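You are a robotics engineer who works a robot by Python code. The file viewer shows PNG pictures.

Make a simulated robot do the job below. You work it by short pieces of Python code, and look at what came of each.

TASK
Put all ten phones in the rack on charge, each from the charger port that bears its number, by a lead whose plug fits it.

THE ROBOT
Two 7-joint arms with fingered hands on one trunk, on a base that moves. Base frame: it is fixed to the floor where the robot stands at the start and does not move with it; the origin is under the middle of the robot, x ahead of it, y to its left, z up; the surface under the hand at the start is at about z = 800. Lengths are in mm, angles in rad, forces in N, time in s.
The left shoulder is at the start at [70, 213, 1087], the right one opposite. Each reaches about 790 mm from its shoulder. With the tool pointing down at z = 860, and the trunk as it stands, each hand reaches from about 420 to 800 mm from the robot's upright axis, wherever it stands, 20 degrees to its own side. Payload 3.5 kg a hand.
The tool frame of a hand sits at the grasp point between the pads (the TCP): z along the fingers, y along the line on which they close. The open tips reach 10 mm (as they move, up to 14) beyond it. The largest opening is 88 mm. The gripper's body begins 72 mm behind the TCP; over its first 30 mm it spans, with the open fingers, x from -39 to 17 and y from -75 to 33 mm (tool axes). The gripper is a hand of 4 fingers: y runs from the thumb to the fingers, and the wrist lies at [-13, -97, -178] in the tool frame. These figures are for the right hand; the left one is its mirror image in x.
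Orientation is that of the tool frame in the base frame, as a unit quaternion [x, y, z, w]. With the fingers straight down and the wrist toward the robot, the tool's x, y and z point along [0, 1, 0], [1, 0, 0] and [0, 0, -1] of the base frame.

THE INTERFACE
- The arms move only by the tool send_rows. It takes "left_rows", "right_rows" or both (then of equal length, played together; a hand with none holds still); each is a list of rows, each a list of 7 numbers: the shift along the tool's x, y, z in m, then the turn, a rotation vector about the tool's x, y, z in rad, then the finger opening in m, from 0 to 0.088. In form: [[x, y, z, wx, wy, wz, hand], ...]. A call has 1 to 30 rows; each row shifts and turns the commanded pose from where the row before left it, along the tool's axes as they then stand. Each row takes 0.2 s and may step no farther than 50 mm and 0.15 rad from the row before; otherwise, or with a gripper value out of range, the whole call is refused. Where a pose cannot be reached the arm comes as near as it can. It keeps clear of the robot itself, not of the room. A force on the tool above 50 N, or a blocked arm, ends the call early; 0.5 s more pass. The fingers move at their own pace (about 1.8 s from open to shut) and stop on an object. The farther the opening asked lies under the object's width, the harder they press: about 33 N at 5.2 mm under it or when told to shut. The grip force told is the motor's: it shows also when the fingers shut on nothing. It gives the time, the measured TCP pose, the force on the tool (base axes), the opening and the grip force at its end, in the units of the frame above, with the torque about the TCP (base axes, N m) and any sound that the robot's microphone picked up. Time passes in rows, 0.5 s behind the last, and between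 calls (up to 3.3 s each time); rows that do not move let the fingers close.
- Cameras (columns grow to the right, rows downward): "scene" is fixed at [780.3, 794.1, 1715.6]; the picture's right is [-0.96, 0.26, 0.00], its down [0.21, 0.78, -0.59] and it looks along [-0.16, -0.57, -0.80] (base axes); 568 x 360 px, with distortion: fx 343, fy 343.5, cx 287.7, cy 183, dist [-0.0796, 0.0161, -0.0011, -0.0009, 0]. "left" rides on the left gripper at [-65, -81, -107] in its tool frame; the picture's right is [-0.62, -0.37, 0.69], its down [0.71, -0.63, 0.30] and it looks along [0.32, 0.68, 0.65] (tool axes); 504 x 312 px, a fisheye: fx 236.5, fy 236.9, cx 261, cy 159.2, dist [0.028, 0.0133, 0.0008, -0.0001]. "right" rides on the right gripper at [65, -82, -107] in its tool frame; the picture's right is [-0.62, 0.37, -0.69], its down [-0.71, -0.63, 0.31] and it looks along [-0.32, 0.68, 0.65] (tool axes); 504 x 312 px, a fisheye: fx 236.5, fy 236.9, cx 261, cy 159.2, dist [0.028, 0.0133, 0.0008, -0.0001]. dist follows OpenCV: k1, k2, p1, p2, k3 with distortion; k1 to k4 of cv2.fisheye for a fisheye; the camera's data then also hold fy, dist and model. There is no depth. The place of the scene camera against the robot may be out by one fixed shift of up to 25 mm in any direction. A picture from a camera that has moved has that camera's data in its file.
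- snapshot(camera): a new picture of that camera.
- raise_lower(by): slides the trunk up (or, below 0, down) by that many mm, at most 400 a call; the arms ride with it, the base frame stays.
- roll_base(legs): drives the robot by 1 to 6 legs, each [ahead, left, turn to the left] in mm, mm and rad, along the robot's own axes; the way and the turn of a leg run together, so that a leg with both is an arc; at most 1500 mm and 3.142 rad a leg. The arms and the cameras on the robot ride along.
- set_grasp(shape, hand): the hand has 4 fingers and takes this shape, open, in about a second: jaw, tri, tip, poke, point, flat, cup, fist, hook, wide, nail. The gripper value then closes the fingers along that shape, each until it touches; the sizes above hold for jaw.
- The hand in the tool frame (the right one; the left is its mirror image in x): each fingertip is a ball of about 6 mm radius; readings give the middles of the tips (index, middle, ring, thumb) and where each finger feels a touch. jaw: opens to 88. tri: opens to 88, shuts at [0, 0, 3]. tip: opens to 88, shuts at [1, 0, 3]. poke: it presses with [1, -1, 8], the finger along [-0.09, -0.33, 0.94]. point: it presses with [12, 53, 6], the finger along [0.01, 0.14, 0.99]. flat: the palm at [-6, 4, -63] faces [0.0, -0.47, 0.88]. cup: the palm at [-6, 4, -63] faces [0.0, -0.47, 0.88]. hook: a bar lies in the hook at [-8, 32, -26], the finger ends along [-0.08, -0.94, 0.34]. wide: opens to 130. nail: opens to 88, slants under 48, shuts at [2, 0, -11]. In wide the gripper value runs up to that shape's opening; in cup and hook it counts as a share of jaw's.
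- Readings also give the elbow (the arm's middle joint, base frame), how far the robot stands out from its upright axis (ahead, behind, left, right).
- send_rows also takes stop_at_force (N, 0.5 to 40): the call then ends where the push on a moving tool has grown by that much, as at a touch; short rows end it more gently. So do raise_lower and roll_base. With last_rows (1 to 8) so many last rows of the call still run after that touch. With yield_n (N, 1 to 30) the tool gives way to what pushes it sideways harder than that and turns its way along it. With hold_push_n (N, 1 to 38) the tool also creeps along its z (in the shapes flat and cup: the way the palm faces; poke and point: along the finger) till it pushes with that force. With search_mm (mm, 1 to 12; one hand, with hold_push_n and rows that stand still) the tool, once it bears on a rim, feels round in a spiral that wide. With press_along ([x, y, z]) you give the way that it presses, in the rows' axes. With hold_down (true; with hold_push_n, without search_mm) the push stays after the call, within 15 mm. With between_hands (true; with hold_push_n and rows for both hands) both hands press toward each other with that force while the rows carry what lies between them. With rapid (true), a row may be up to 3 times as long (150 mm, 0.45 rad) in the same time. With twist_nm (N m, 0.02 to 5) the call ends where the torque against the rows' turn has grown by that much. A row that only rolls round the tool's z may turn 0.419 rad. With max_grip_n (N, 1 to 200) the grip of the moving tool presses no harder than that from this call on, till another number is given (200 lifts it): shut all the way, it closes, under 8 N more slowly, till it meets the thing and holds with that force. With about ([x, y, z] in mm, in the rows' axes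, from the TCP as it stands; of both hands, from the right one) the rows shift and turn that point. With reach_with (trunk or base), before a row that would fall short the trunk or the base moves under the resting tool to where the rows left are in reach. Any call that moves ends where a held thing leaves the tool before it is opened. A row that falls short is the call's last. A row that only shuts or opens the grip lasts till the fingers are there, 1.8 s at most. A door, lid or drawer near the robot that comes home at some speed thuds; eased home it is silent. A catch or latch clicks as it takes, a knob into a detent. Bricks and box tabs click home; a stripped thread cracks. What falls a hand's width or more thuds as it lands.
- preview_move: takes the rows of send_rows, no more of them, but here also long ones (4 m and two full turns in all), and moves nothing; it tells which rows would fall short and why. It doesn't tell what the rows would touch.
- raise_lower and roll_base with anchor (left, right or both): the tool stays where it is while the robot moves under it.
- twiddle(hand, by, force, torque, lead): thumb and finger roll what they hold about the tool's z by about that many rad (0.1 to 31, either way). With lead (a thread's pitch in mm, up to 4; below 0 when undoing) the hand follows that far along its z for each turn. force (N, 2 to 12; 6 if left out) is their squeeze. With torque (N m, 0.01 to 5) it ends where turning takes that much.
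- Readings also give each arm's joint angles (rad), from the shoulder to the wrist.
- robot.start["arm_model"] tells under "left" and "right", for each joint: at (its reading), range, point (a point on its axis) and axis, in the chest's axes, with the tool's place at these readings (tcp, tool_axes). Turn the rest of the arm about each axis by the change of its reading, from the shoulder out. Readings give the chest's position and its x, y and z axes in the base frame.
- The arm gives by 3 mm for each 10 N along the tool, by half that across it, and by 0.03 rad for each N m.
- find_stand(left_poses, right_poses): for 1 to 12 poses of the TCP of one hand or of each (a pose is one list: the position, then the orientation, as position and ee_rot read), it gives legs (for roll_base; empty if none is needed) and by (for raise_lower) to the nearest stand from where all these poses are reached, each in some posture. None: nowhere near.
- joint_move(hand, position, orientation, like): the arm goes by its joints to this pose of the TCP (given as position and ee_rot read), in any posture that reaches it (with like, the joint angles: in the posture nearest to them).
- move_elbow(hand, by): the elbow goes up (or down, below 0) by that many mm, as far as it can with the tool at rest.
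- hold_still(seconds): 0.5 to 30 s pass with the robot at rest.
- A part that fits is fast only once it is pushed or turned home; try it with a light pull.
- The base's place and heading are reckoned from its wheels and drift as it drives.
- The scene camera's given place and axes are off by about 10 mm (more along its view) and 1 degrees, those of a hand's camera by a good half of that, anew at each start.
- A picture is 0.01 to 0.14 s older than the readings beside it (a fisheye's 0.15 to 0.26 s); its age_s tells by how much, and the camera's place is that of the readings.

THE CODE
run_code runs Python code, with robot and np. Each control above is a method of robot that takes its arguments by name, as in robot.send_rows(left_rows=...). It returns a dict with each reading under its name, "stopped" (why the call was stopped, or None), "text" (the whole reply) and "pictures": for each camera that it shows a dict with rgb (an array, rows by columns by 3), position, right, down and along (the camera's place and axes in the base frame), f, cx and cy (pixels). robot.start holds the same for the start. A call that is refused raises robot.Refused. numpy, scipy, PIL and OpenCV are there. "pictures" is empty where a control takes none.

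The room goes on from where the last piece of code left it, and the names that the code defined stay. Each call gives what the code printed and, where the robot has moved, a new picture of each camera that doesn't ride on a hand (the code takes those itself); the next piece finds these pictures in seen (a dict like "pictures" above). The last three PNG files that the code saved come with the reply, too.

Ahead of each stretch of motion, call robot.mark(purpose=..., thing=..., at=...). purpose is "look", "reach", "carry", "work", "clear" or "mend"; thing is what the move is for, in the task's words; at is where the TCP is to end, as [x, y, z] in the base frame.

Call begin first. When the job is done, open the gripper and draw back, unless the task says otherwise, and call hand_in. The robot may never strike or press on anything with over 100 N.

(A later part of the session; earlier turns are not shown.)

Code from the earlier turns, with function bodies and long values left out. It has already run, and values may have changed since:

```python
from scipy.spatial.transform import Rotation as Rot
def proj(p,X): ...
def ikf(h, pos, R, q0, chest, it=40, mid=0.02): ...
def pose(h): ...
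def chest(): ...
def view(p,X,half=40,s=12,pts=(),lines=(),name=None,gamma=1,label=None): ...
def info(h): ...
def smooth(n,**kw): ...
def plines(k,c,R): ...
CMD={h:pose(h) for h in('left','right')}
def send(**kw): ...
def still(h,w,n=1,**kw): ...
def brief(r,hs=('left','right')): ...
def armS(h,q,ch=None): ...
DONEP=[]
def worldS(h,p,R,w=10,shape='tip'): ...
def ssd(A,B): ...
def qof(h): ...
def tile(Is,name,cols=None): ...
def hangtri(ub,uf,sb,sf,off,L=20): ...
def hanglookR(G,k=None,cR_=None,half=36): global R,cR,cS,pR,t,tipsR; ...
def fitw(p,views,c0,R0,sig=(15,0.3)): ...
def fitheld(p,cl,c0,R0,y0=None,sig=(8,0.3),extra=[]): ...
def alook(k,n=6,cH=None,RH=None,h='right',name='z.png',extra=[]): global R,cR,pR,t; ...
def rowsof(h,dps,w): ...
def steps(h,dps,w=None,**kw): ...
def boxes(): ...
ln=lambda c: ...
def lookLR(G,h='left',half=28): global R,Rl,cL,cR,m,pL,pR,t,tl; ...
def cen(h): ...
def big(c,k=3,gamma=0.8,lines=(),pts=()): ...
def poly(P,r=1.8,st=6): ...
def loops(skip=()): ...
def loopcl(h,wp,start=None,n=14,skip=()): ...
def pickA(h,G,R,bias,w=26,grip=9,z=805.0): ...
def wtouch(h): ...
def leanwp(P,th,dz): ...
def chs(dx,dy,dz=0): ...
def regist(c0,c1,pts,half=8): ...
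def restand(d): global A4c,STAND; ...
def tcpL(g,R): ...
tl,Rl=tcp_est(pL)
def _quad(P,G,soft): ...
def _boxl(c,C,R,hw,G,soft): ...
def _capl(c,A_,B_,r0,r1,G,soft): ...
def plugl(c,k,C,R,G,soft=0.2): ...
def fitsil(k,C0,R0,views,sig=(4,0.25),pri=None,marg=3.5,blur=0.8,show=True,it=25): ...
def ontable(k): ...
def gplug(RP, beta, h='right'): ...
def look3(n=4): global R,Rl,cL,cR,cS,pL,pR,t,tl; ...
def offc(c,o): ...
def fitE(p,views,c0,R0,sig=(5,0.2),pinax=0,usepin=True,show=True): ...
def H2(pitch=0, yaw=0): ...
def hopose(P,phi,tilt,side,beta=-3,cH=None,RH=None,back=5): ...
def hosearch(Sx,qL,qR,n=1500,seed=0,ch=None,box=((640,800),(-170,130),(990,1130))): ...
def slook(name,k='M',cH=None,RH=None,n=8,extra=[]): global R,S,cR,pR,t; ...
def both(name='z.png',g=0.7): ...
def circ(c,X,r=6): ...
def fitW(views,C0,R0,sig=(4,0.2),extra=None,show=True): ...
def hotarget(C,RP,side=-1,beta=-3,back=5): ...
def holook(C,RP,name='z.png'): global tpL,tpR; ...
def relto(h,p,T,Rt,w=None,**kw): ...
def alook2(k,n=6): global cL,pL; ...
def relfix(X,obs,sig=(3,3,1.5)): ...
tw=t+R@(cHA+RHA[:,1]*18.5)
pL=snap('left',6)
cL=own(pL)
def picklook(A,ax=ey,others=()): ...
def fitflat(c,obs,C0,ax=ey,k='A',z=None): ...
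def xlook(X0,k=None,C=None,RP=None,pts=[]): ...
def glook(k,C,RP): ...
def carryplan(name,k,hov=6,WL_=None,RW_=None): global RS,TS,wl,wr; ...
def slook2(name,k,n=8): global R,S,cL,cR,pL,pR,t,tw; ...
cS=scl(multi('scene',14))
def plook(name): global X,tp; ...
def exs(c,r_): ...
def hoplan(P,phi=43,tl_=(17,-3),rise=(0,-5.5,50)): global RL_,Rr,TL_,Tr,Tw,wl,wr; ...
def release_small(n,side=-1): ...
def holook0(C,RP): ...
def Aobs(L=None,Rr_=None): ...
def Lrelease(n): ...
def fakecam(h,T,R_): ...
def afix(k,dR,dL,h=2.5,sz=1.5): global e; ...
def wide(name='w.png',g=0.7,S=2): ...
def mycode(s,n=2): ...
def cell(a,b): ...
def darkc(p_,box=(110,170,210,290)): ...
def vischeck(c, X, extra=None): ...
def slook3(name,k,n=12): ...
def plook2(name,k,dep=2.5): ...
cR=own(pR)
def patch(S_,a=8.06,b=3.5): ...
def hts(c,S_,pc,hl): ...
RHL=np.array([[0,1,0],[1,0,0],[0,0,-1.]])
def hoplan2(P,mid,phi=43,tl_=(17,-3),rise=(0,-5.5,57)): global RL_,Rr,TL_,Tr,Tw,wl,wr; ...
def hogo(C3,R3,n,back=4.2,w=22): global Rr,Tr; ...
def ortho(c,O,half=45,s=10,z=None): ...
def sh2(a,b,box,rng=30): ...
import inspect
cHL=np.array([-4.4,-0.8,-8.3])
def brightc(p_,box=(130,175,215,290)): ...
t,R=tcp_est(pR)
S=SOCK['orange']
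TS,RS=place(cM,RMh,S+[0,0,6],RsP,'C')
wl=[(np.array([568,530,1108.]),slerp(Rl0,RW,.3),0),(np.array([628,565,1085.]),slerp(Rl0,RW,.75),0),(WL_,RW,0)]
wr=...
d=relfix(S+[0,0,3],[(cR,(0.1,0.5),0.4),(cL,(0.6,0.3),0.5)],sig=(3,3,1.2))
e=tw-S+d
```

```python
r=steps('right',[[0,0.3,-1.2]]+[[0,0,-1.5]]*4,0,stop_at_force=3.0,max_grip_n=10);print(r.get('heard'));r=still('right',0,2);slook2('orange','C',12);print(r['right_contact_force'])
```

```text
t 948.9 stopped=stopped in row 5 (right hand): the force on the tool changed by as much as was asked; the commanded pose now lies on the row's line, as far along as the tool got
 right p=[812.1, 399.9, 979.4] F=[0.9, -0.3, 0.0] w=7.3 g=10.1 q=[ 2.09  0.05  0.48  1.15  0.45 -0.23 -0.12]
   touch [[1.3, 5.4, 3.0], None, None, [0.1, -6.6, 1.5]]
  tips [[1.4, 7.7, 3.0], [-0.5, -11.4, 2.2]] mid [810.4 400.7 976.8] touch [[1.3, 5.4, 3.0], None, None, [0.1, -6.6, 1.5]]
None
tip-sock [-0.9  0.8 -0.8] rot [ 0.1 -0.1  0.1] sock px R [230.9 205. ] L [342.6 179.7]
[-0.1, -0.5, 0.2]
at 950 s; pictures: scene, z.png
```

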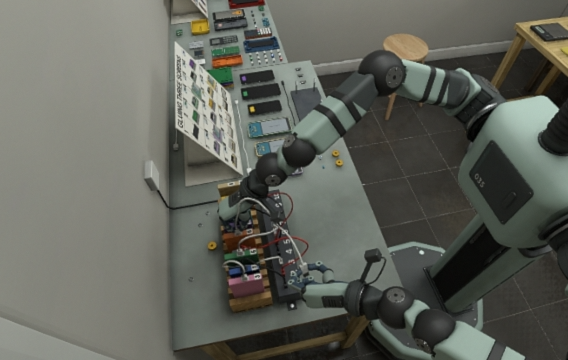

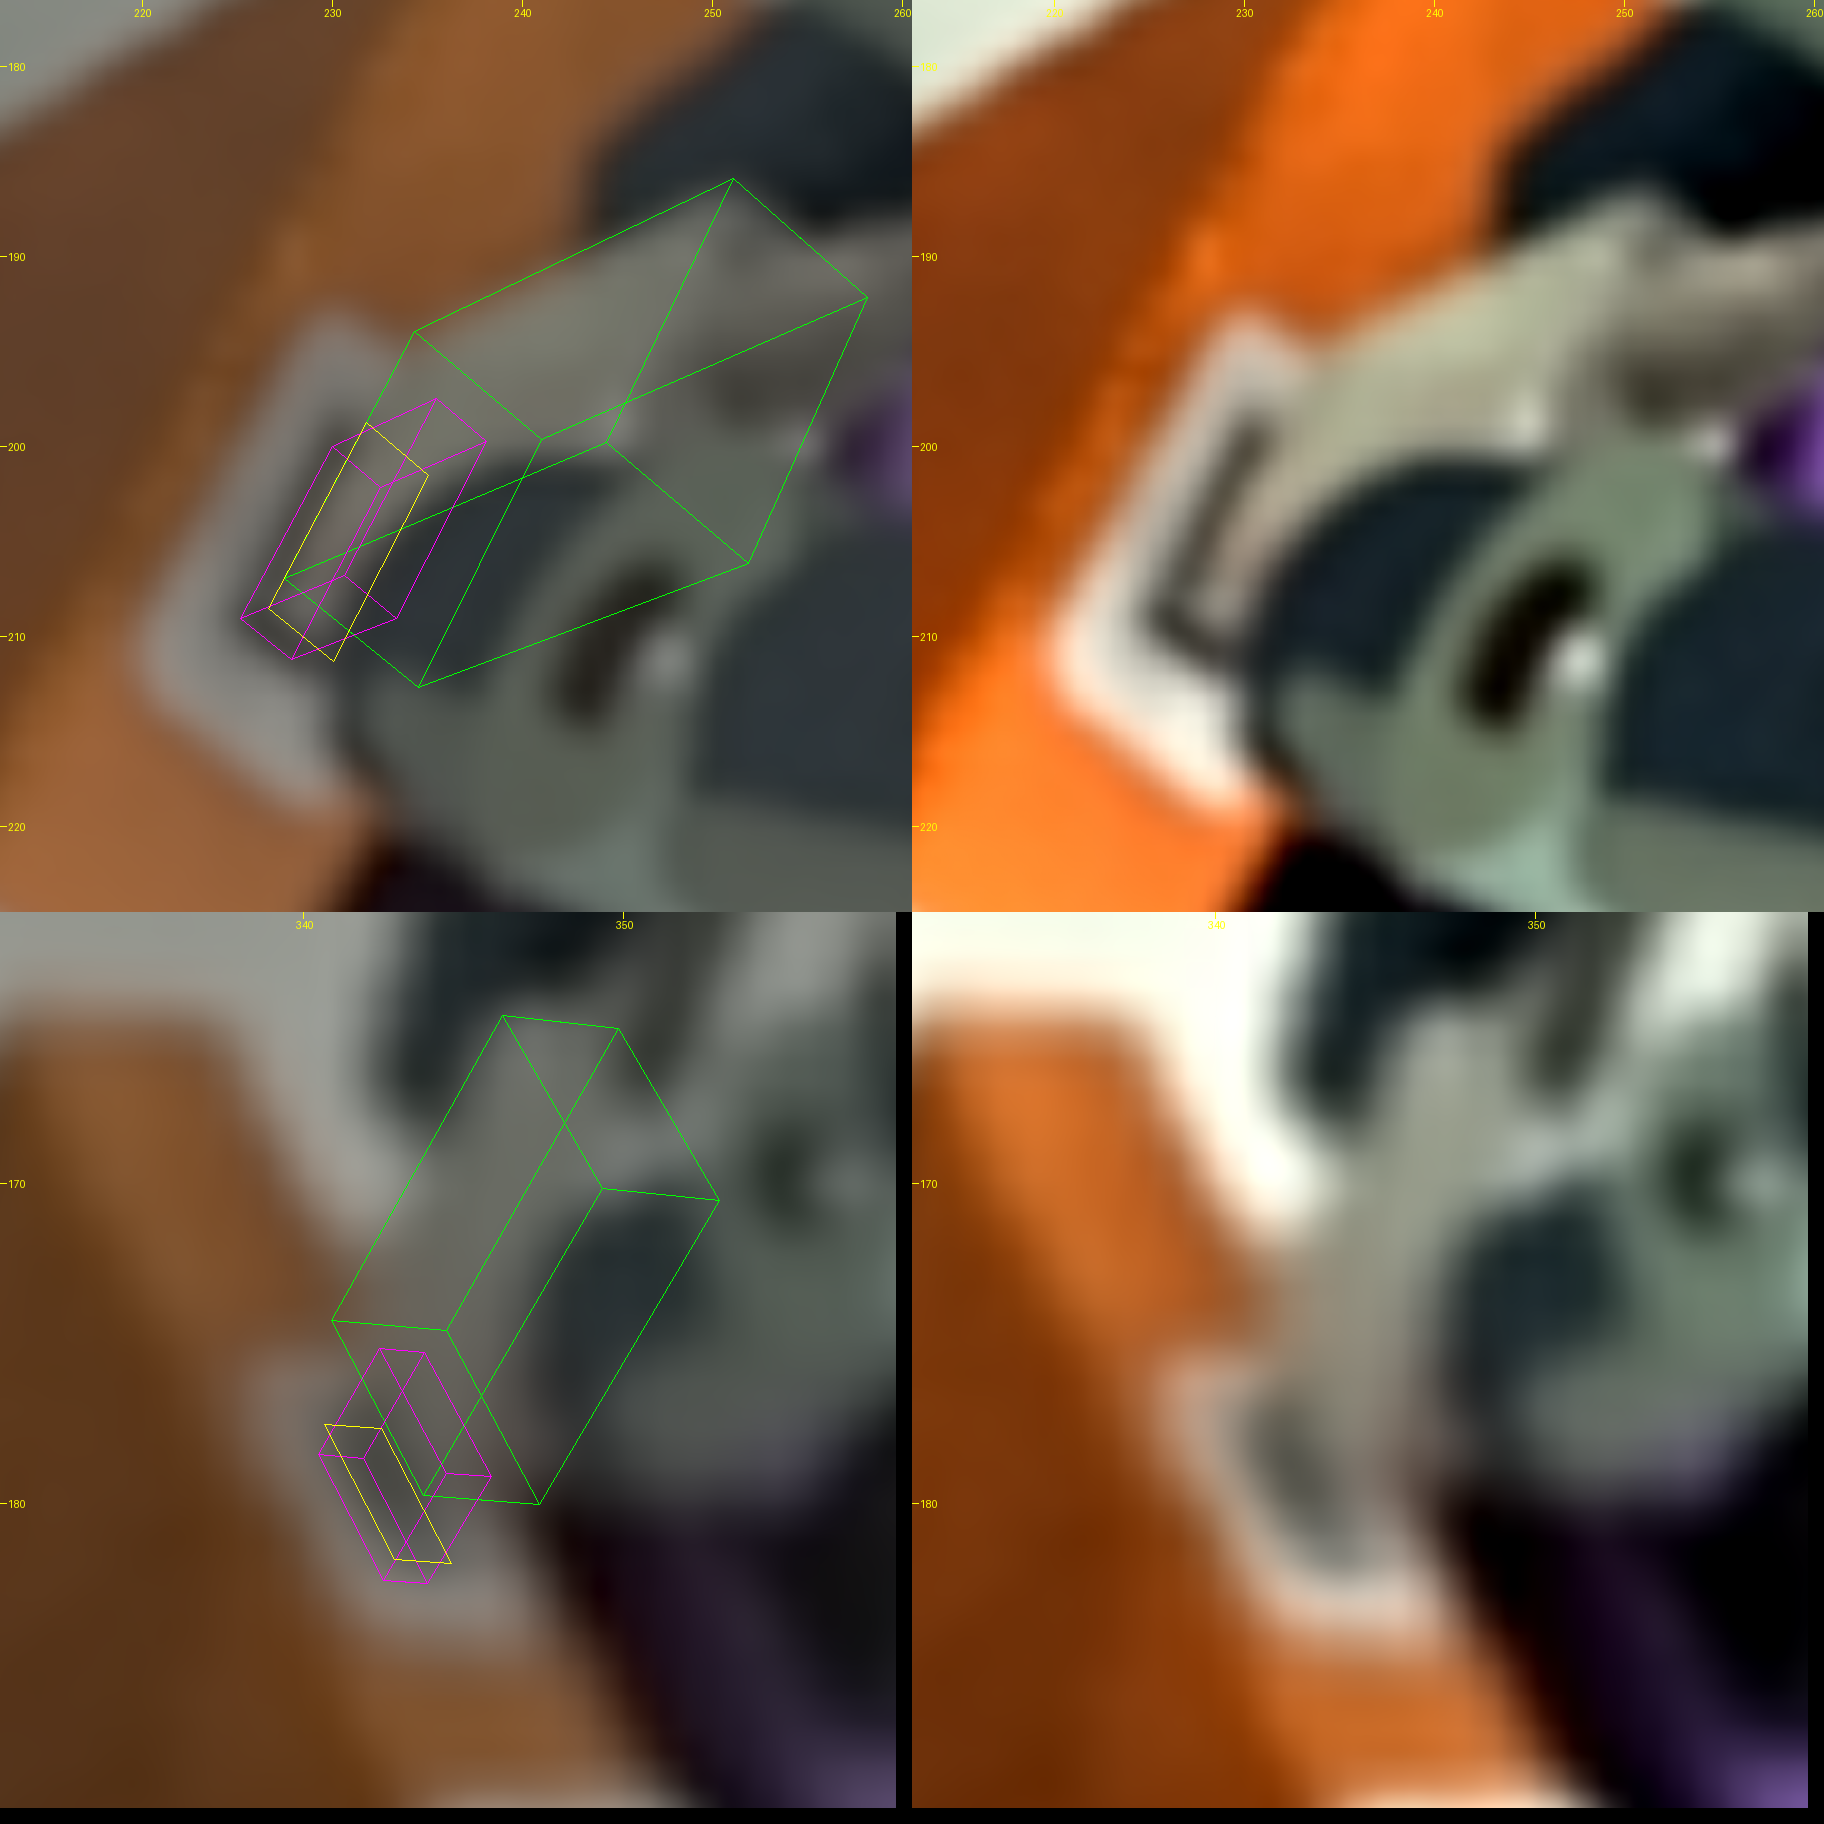

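```python
r=steps('right',[[0,-0.15,-2]]*4+[[0,0,0]]*2,0,max_grip_n=11);print(r.get('heard'));plook2('orange','C',3.5)
```

```text
t 950.8 stopped=None
 right p=[812.8, 399.7, 977.2] F=[-0.53, -0.22, 8.46] w=7.4 g=10.7 q=[ 2.08  0.05  0.47  1.14  0.44 -0.22 -0.12]
   touch [[1.8, 4.4, 2.6], None, None, [-0.3, -8.2, 2.3]]
  tips [[1.2, 6.3, 3.5], [-0.2, -11.7, 1.3]] mid [810.2 400.6 974.8] touch [[1.8, 4.4, 2.6], None, None, [-0.3, -8.2, 2.3]]
None
[array([ 8.3, -0.1, 14.8]), array([-9.9, -0.2, 16.3])]
at 951 s; pictures: scene, z.png
```

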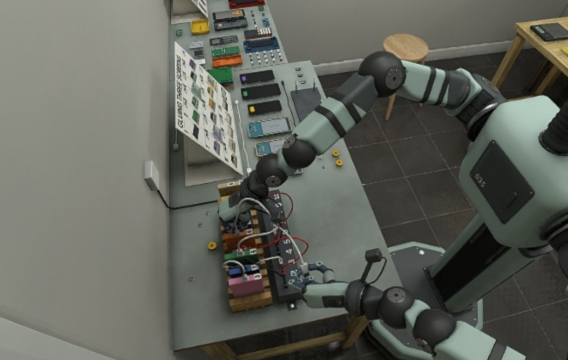

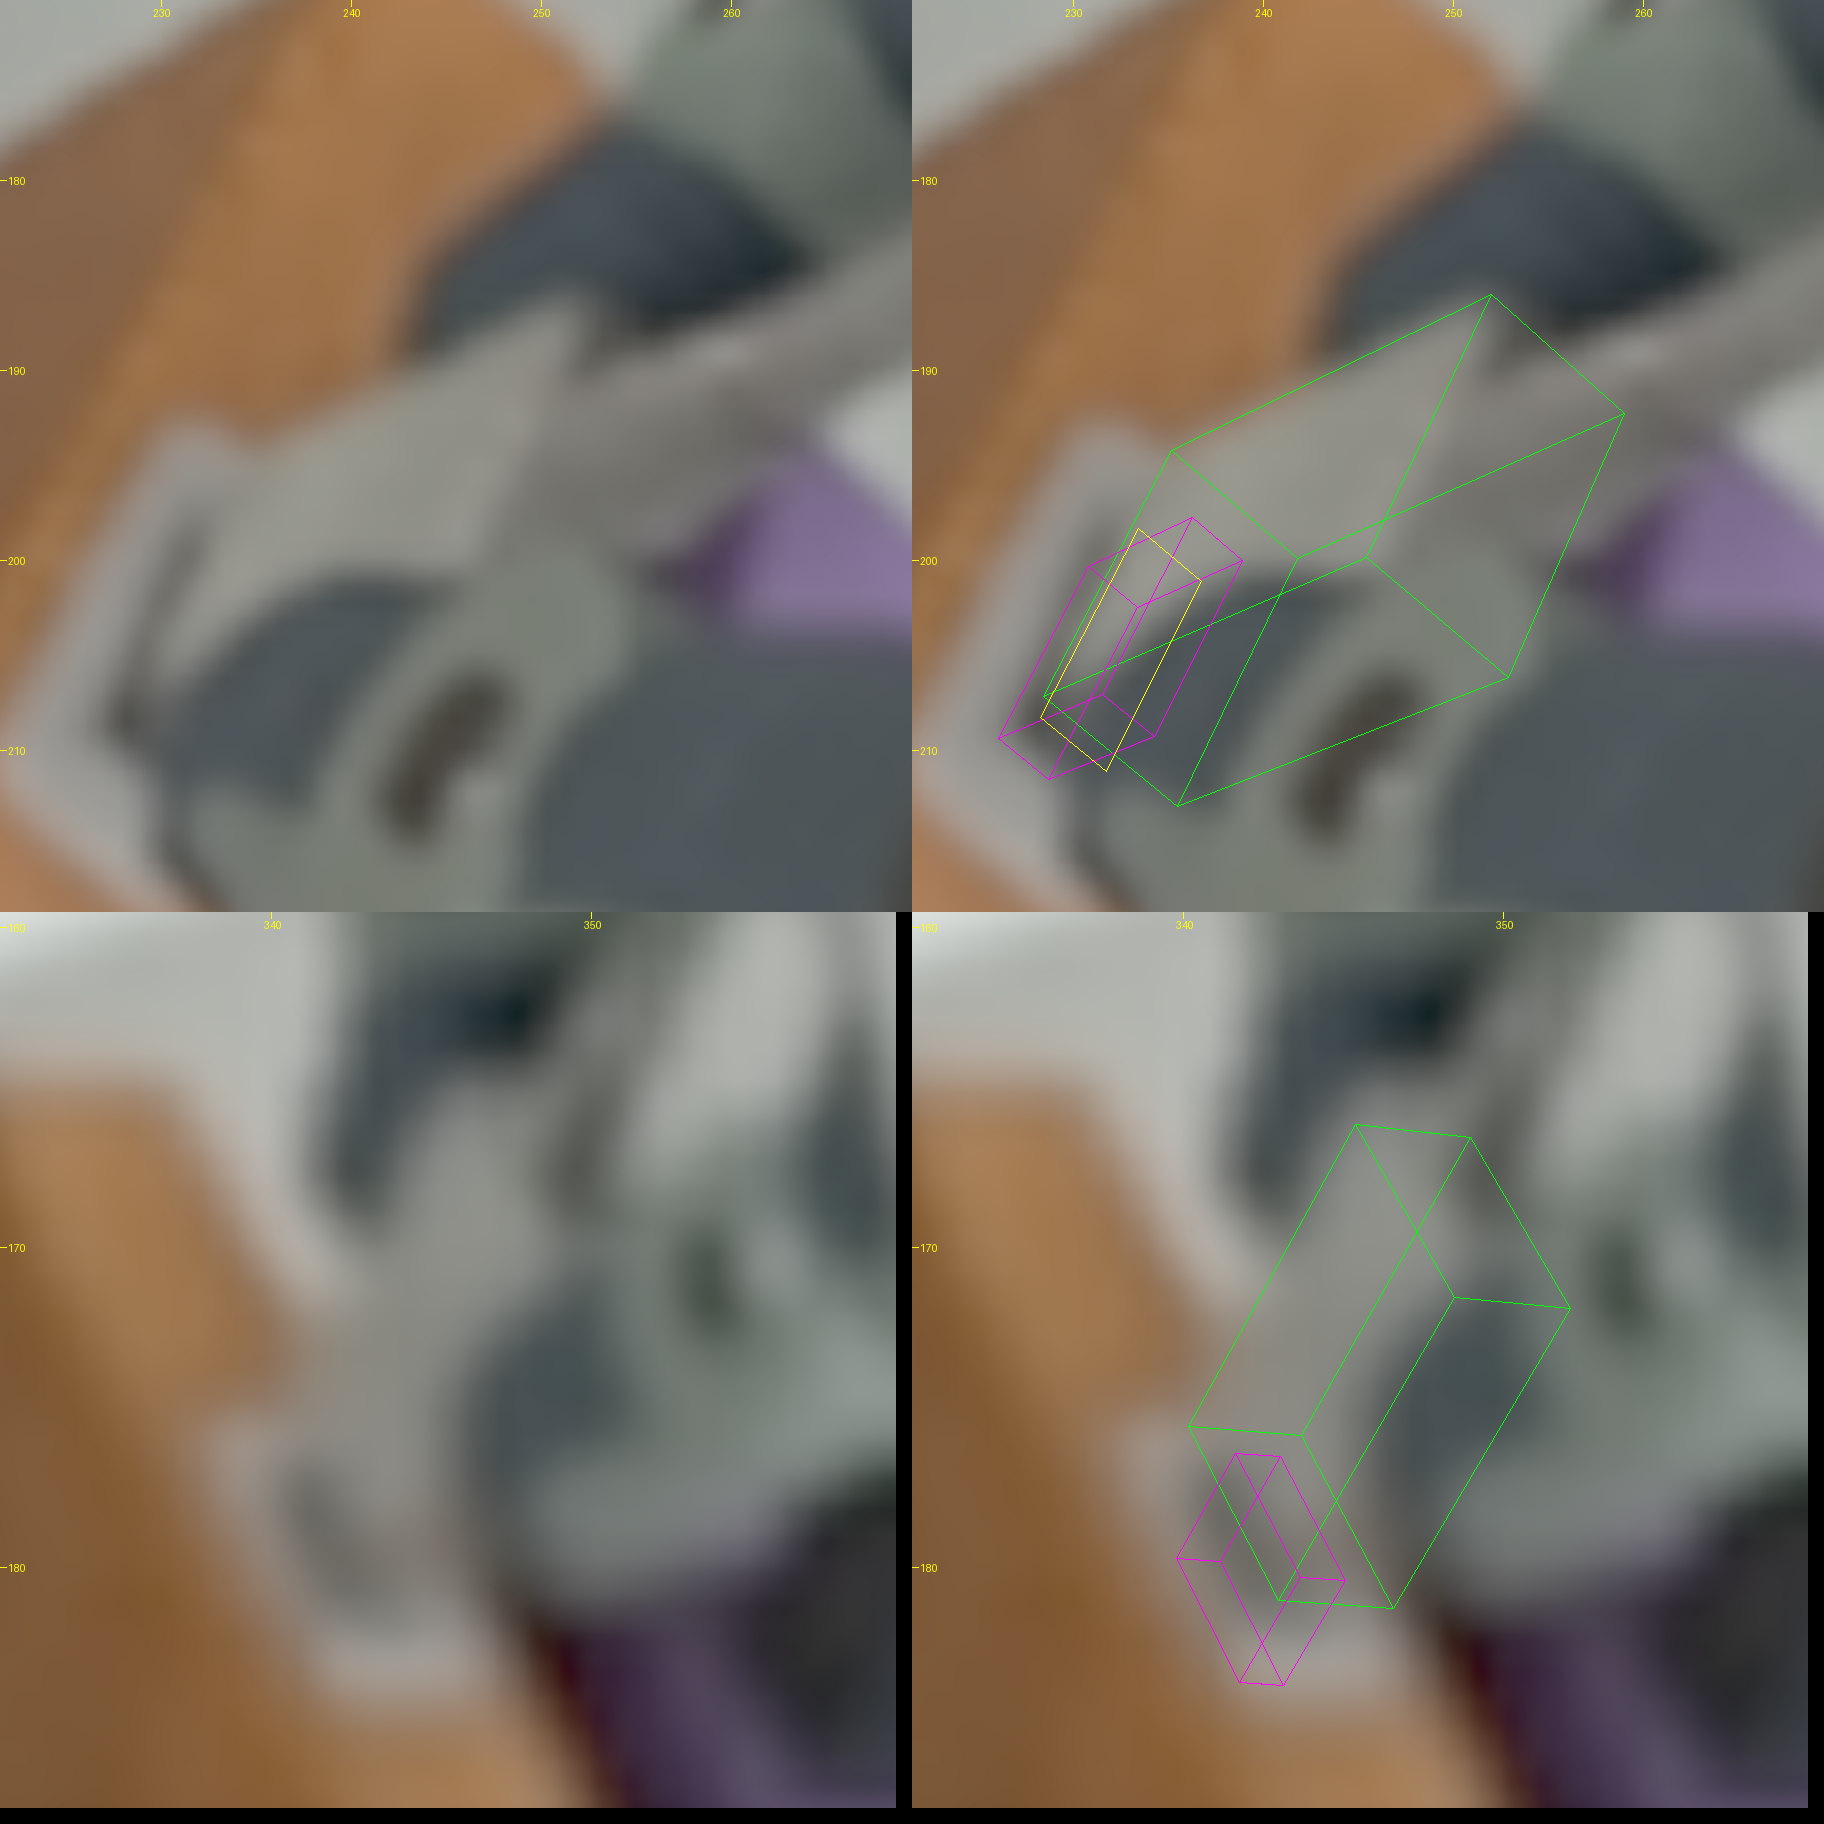

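```python
r=steps('right',[[0,0,-1.8]]*3+[[0,0,0]]*2,0,max_grip_n=12);print(r.get('heard'));plook2('orange','C',5.5)
```

```text
t 952.2 stopped=None
 right p=[815.8, 399.8, 971.9] F=[-1.17, -0.31, 10.37] w=7.5 g=12.6 q=[ 2.07  0.05  0.47  1.13  0.44 -0.22 -0.12]
   touch [[1.0, 3.9, 3.0], None, None, [0.5, -8.2, 1.8]]
 heard: snap
  tips [[1.2, 6.3, 3.5], [-0.2, -11.7, 1.3]] mid [813.2 400.7 969.5] touch [[1.0, 3.9, 3.0], None, None, [0.5, -8.2, 1.8]]
snap
[array([10.2,  0.2,  9.5]), array([-7.9,  0.1, 11. ])]
at 952 s; pictures: scene, z.png
```

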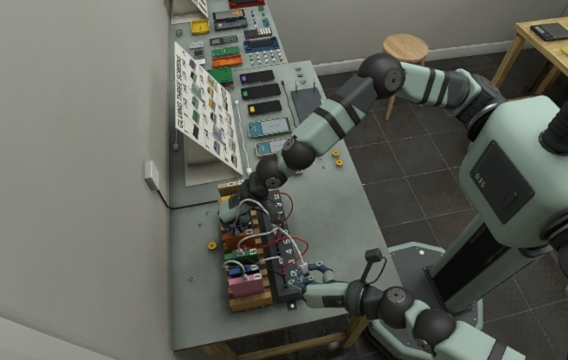

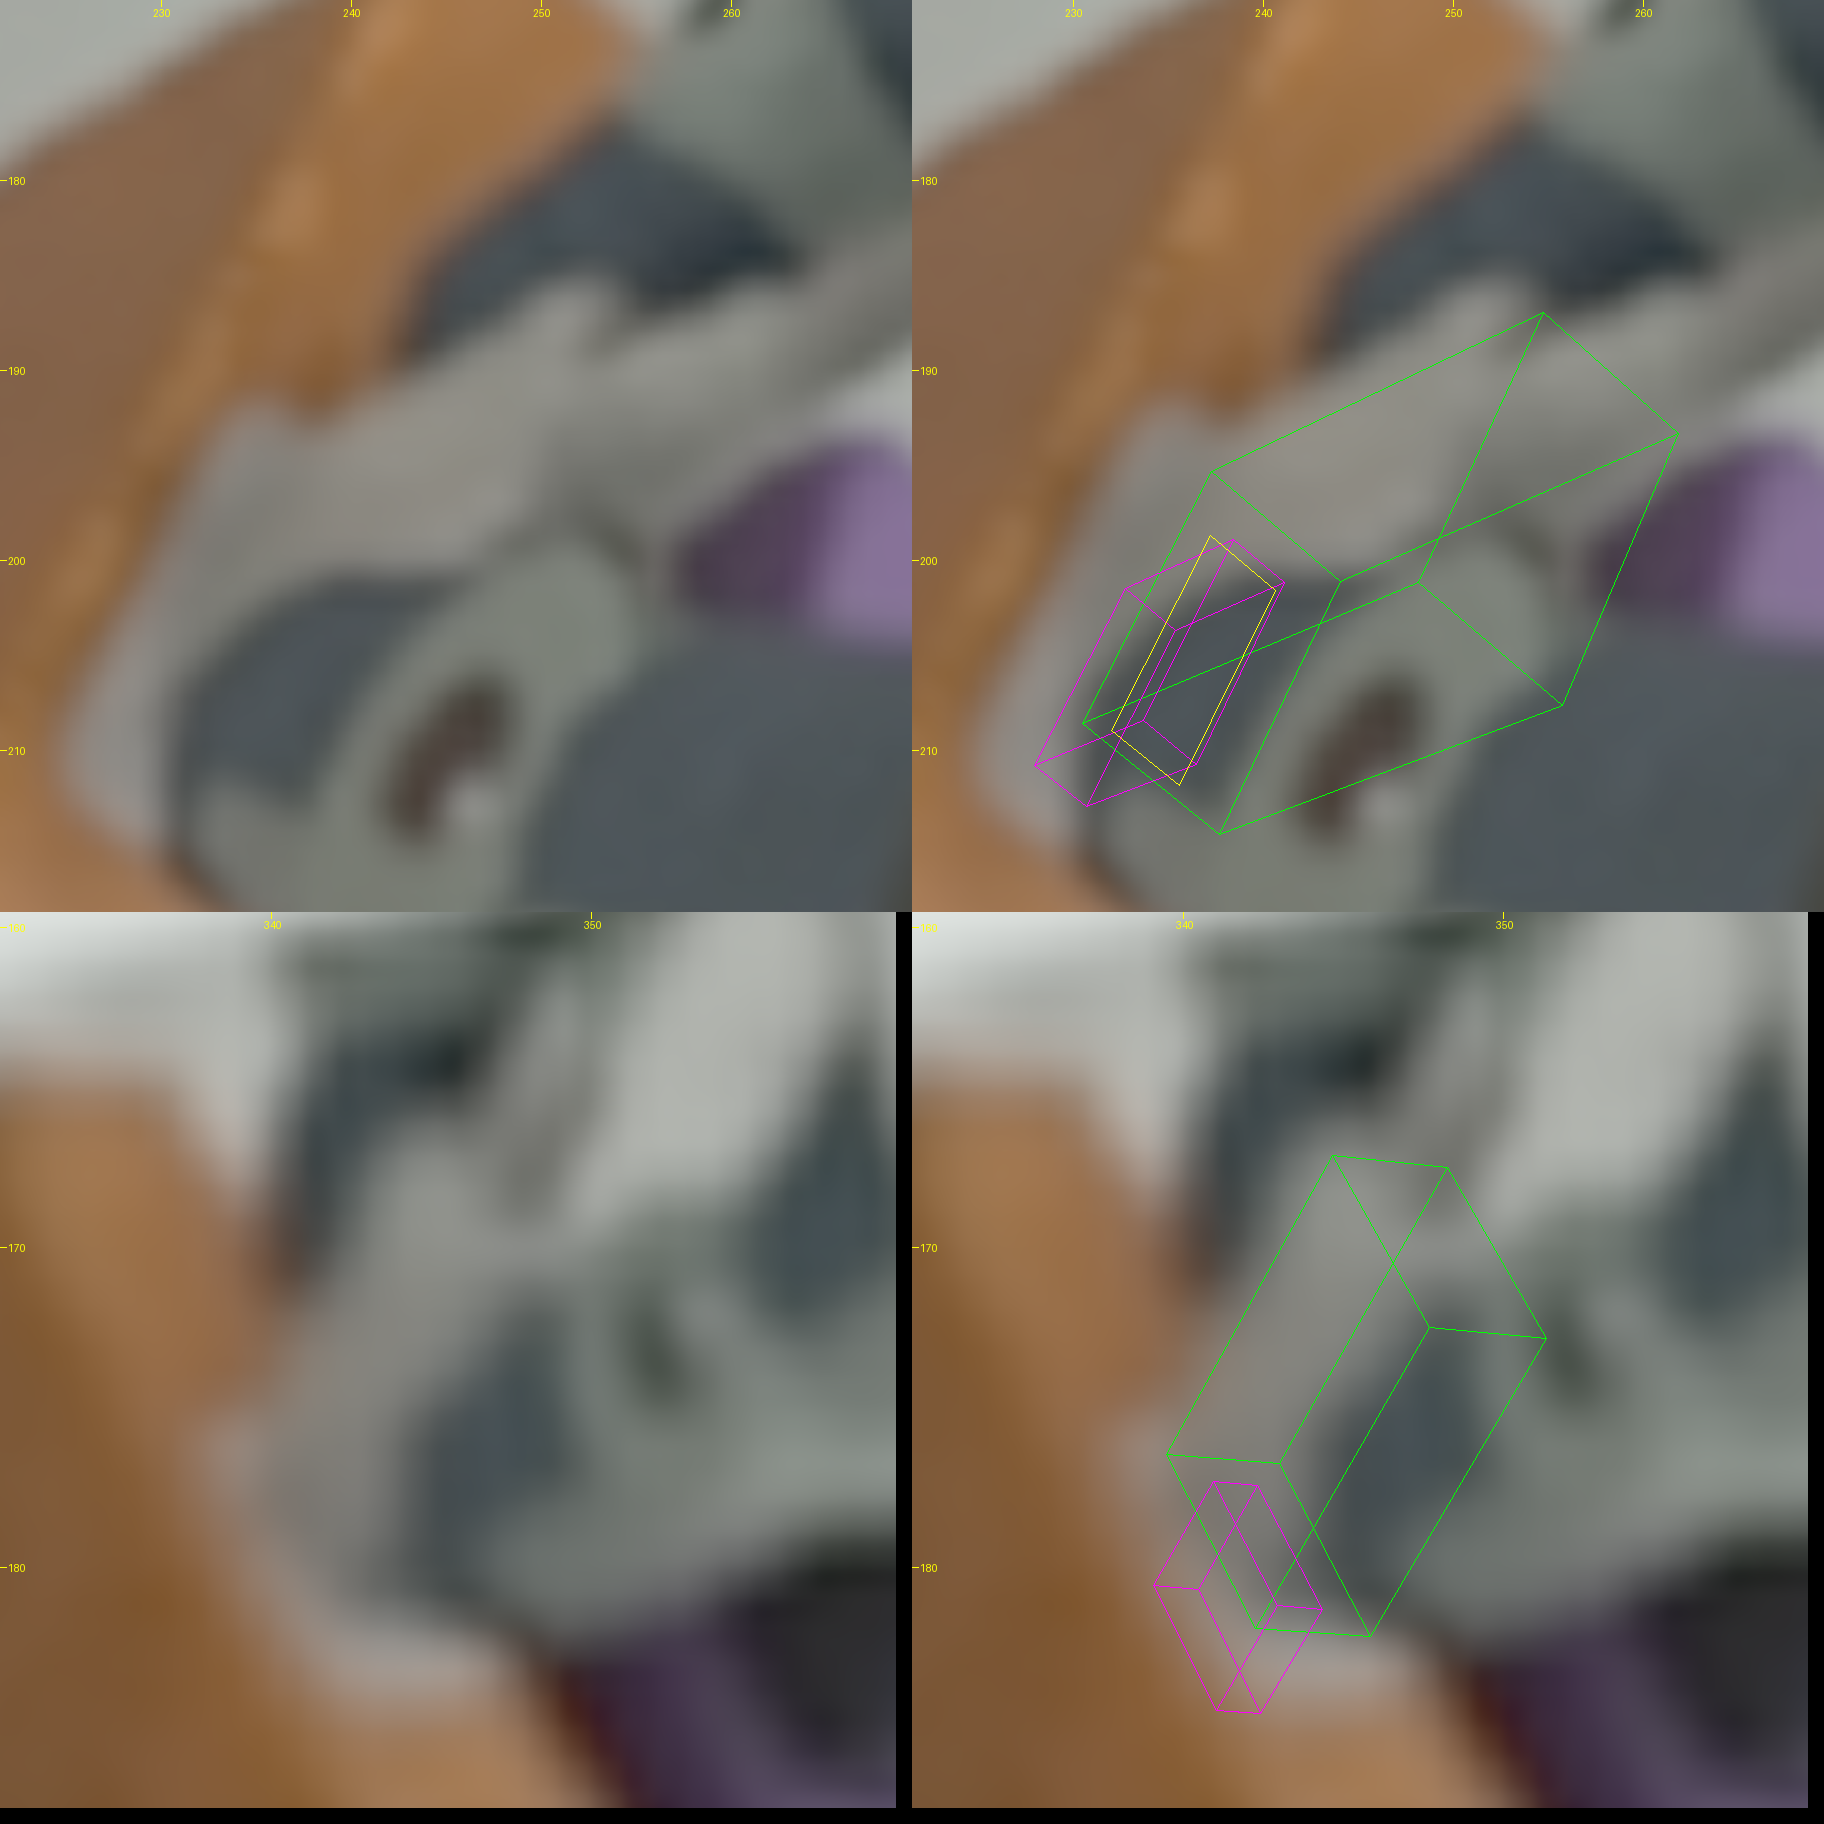

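```python
DONEP.append('orange')
look3(6)
tile([view(cS,(262,215),42,11,gamma=0.7),view(cL,(385,125),66,7,gamma=0.7),view(cL,(265,197),30,15,gamma=0.6,lines=plines('A',tl+Rl@cHL,Rl@RHL)),big(cR,1.8)],'z.png',2)
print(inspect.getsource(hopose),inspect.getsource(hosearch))
```

```text
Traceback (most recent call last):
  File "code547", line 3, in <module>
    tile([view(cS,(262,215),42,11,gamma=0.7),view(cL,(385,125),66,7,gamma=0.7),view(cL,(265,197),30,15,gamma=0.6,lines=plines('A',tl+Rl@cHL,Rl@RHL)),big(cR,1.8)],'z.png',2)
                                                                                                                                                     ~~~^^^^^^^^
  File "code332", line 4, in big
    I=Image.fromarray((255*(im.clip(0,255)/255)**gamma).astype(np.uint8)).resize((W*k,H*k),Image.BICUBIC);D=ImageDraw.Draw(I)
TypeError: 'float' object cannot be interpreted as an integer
at 952 s; pictures: none, as the robot has not moved
```

```python
tile([view(cS,(262,215),42,11,gamma=0.7),view(cL,(385,125),66,7,gamma=0.7),view(cL,(265,197),30,15,gamma=0.6,lines=plines('A',tl+Rl@cHL,Rl@RHL)),big(cR,2)],'z.png',2)
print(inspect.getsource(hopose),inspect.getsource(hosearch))
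```

```text
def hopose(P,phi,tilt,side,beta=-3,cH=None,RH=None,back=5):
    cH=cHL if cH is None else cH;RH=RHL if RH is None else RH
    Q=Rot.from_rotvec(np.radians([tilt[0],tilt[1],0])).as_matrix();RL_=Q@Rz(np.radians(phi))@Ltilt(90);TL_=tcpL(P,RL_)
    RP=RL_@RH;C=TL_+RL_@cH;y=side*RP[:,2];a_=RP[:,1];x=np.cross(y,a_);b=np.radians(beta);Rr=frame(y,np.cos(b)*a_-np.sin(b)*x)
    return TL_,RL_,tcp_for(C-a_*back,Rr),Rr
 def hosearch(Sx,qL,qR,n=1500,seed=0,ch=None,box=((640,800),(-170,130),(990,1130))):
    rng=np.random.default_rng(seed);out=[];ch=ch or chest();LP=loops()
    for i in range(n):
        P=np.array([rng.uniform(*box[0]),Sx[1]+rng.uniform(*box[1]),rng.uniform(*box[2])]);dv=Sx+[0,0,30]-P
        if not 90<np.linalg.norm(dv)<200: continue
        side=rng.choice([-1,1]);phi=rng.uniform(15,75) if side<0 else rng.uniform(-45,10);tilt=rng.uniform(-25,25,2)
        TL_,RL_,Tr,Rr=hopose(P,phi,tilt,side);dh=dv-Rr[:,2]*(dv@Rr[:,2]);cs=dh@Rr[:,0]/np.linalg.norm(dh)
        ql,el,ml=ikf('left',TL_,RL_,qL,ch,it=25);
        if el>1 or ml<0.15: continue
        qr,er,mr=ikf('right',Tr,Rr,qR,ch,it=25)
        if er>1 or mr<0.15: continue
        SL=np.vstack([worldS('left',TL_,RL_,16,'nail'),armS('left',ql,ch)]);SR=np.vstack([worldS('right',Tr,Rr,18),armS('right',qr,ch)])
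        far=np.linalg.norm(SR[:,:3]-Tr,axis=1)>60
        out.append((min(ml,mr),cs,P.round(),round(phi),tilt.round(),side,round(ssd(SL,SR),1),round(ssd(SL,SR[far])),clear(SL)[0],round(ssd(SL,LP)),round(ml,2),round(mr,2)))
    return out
at 952 s; pictures: z.png
```

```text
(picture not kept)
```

```python
ax_,ay_,az_=7.3,9.1,3.3
cHL2,RHL2=fitE(pL,[(cL,0.3,Aobs({'+b+':(274.3,177.2),'-b+':(283,195.5),'+f+':(251.5,195.3),'+t+':(243,205.5),'-t+':(248.7,219.5),'-t-':(252.5,221)}))],cHL,RHL)
print(np.degrees(Rot.from_matrix(RHL.T@RHL2).as_rotvec()))
RHL0=np.array([[0,1,0],[1,0,0],[0,0,-1.]])
cHL,RHL=cHL2,RHL2
for phi,tl_ in [(43,(17,-3)),(50,(17,-3)),(55,(17,-3)),(43,(25,-3)),(43,(10,-3)),(35,(17,-3))]:
    TL_,RL_,Tr,Rr=hopose(np.array([728,333,1094.]),phi,tl_,-1)
    ql,el,ml=ikf('left',TL_,RL_,qof('left'),chest());qr,er,mr=ikf('right',Tr,Rr,qof('right'),chest())
    SL=np.vstack([worldS('left',TL_,RL_,12,'nail'),armS('left',ql)]);SR=np.vstack([worldS('right',Tr,Rr,22),armS('right',qr)]);far=np.linalg.norm(SR[:,:3]-Tr,axis=1)>60
    print(phi,tl_,'ik',round(el,1),round(ml,2),round(er,1),round(mr,2),'mut',round(ssd(SL,SR),1),round(ssd(SL,SR[far])),'loops',round(ssd(SL,loops())),round(ssd(SR,loops())),Rr[:,2].round(2),Rr[:,1].round(2))
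```

```text
res [-0.5  0.6  0.1 -0.3  0.4 -0.5 -0.1 -0.4 -0.1  0.1  0.2  0.4] offs [0. 0.] 
 c [-4.4 -0.8 -7.1] axis [ 0.98  0.03 -0.2 ] wide [-0.03  1.    0.01] pinch in plug [0.1 2.4 2.4]
[11.29  0.25 -1.58]
43 (17, -3) ik 0.0 0.32 0.0 0.56 mut 2.8 51 loops 49 87 [-0.02  0.48 -0.88] [ 0.65 -0.66 -0.37]
50 (17, -3) ik 0.0 0.25 0.0 0.55 mut 2.8 51 loops 54 88 [-0.04  0.47 -0.88] [ 0.74 -0.58 -0.34]
55 (17, -3) ik 0.0 0.19 0.0 0.54 mut 2.8 51 loops 58 88 [-0.06  0.46 -0.89] [ 0.79 -0.52 -0.32]
43 (25, -3) ik 0.0 0.32 0.0 0.58 mut 2.8 51 loops 53 85 [-0.02  0.59 -0.8 ] [ 0.66 -0.6  -0.46]
43 (10, -3) ik 0.0 0.32 0.0 0.53 mut 2.8 51 loops 46 89 [-0.02  0.37 -0.93] [ 0.65 -0.7  -0.29]
35 (17, -3) ik 0.0 0.39 0.0 0.51 mut 2.8 51 loops 43 87 [ 0.01  0.48 -0.87] [ 0.55 -0.74 -0.4 ]
at 952 s; pictures: none, as the robot has not moved
```

```python
hoplan2((728,333,1094),[((690,540,1088),.08),((686,465,1122),.4),((712,380,1112),.8)],phi=45,tl_=(13,-3))
print([w[0].round() for w in wr])
```

```text
mutual 33 at 30; dist [202. 205. 202. 189. 174. 156. 136. 118.  91.  72.  67.]
  left clear 109.7 ('pink', 0.0) ikerr 0.0 margin 0.25 [ 1.7  -0.15  1.23  1.35  0.33  1.26  0.45]
  right clear 27.2 ('Porange', 0.0) ikerr 0.1 margin 0.41 [ 2.56  0.38  0.53  1.48  0.88 -0.57  0.33]
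[74, 85, 82, 71, 62, 60, 63, 59, 49, 47, 47, 43, 46, 48] [-5, -5, 13, 32, 51, 67, 83, 98, 109, 120, 120, 119, 118, 118]
grasp ik 0.0 0.56 [ 735.  326. 1091.] [ 694.  282. 1118.]
[array([ 791.,  349., 1080.]), array([ 735.,  286., 1123.]), array([ 694.,  282., 1118.])]
at 952 s; pictures: none, as the robot has not moved
```

```python
robot.mark(purpose='clear',thing='small plug in phone 8',at=(CMD['right'][0]+[0,-5.5,57]).round().tolist())
r=send(right_rows=rowsof('right',[[0.3,0,3.5]],0)+rowsof('right',[[0.3,0,3],[0.3,0,2.5],[0.2,0,3]],20)+rowsof('right',[[0,-0.5,8],[0,-2,14],[0,-3,23]],23));brief(r,['right']);print(r.get('heard'))
if not r['stopped']:
    robot.mark(purpose='carry',thing='large plug of the lead for phone 8, to the right hand',at=TL_.round().tolist())
    r=smooth(18,left=wl,right=wr,tail=2);print(r.get('heard'));info('left')
look3(4);CA=tl+Rl@cHL;RA=Rl@RHL
holook0(CA,RA)
```

```text
t 954.2 stopped=None
 right p=[813.6, 391.8, 1022.8] F=[-0.1, -0.4, -0.6] w=23.1 g=0.1 q=[ 2.17  0.06  0.47  1.14  0.46 -0.32 -0.13]
None
t 958.9 stopped=None
 left p=[734.9, 327.7, 1085.5] F=[-0.06, 0.19, -0.22] w=10.4 g=6.2 q=[ 1.71 -0.14  1.24  1.38  0.38  1.28  0.48]
   touch [[-3.1, 6.9, -10.0], None, None, [-2.3, -9.9, -11.0]]
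 right p=[695.5, 281.4, 1119.7] F=[0.11, -0.01, -0.01] w=23.1 g=0.0 q=[ 2.58  0.37  0.51  1.49  0.87 -0.58  0.34]
  err left [-0.6  2.  -5.2] [ 0.5  0.3 -0.3]
  err right [ 1.7 -0.2  1.3] [-0.3  0.1  0.2]
None
  tips [[-3.1, 11.7, -9.1], [-1.8, -12.4, -10.8]] mid [ 727.8  334.1 1089.2] touch [[-3.1, 6.9, -10.0], None, None, [-2.3, -9.9, -11.0]]
at 959 s; pictures: scene, z.png
```

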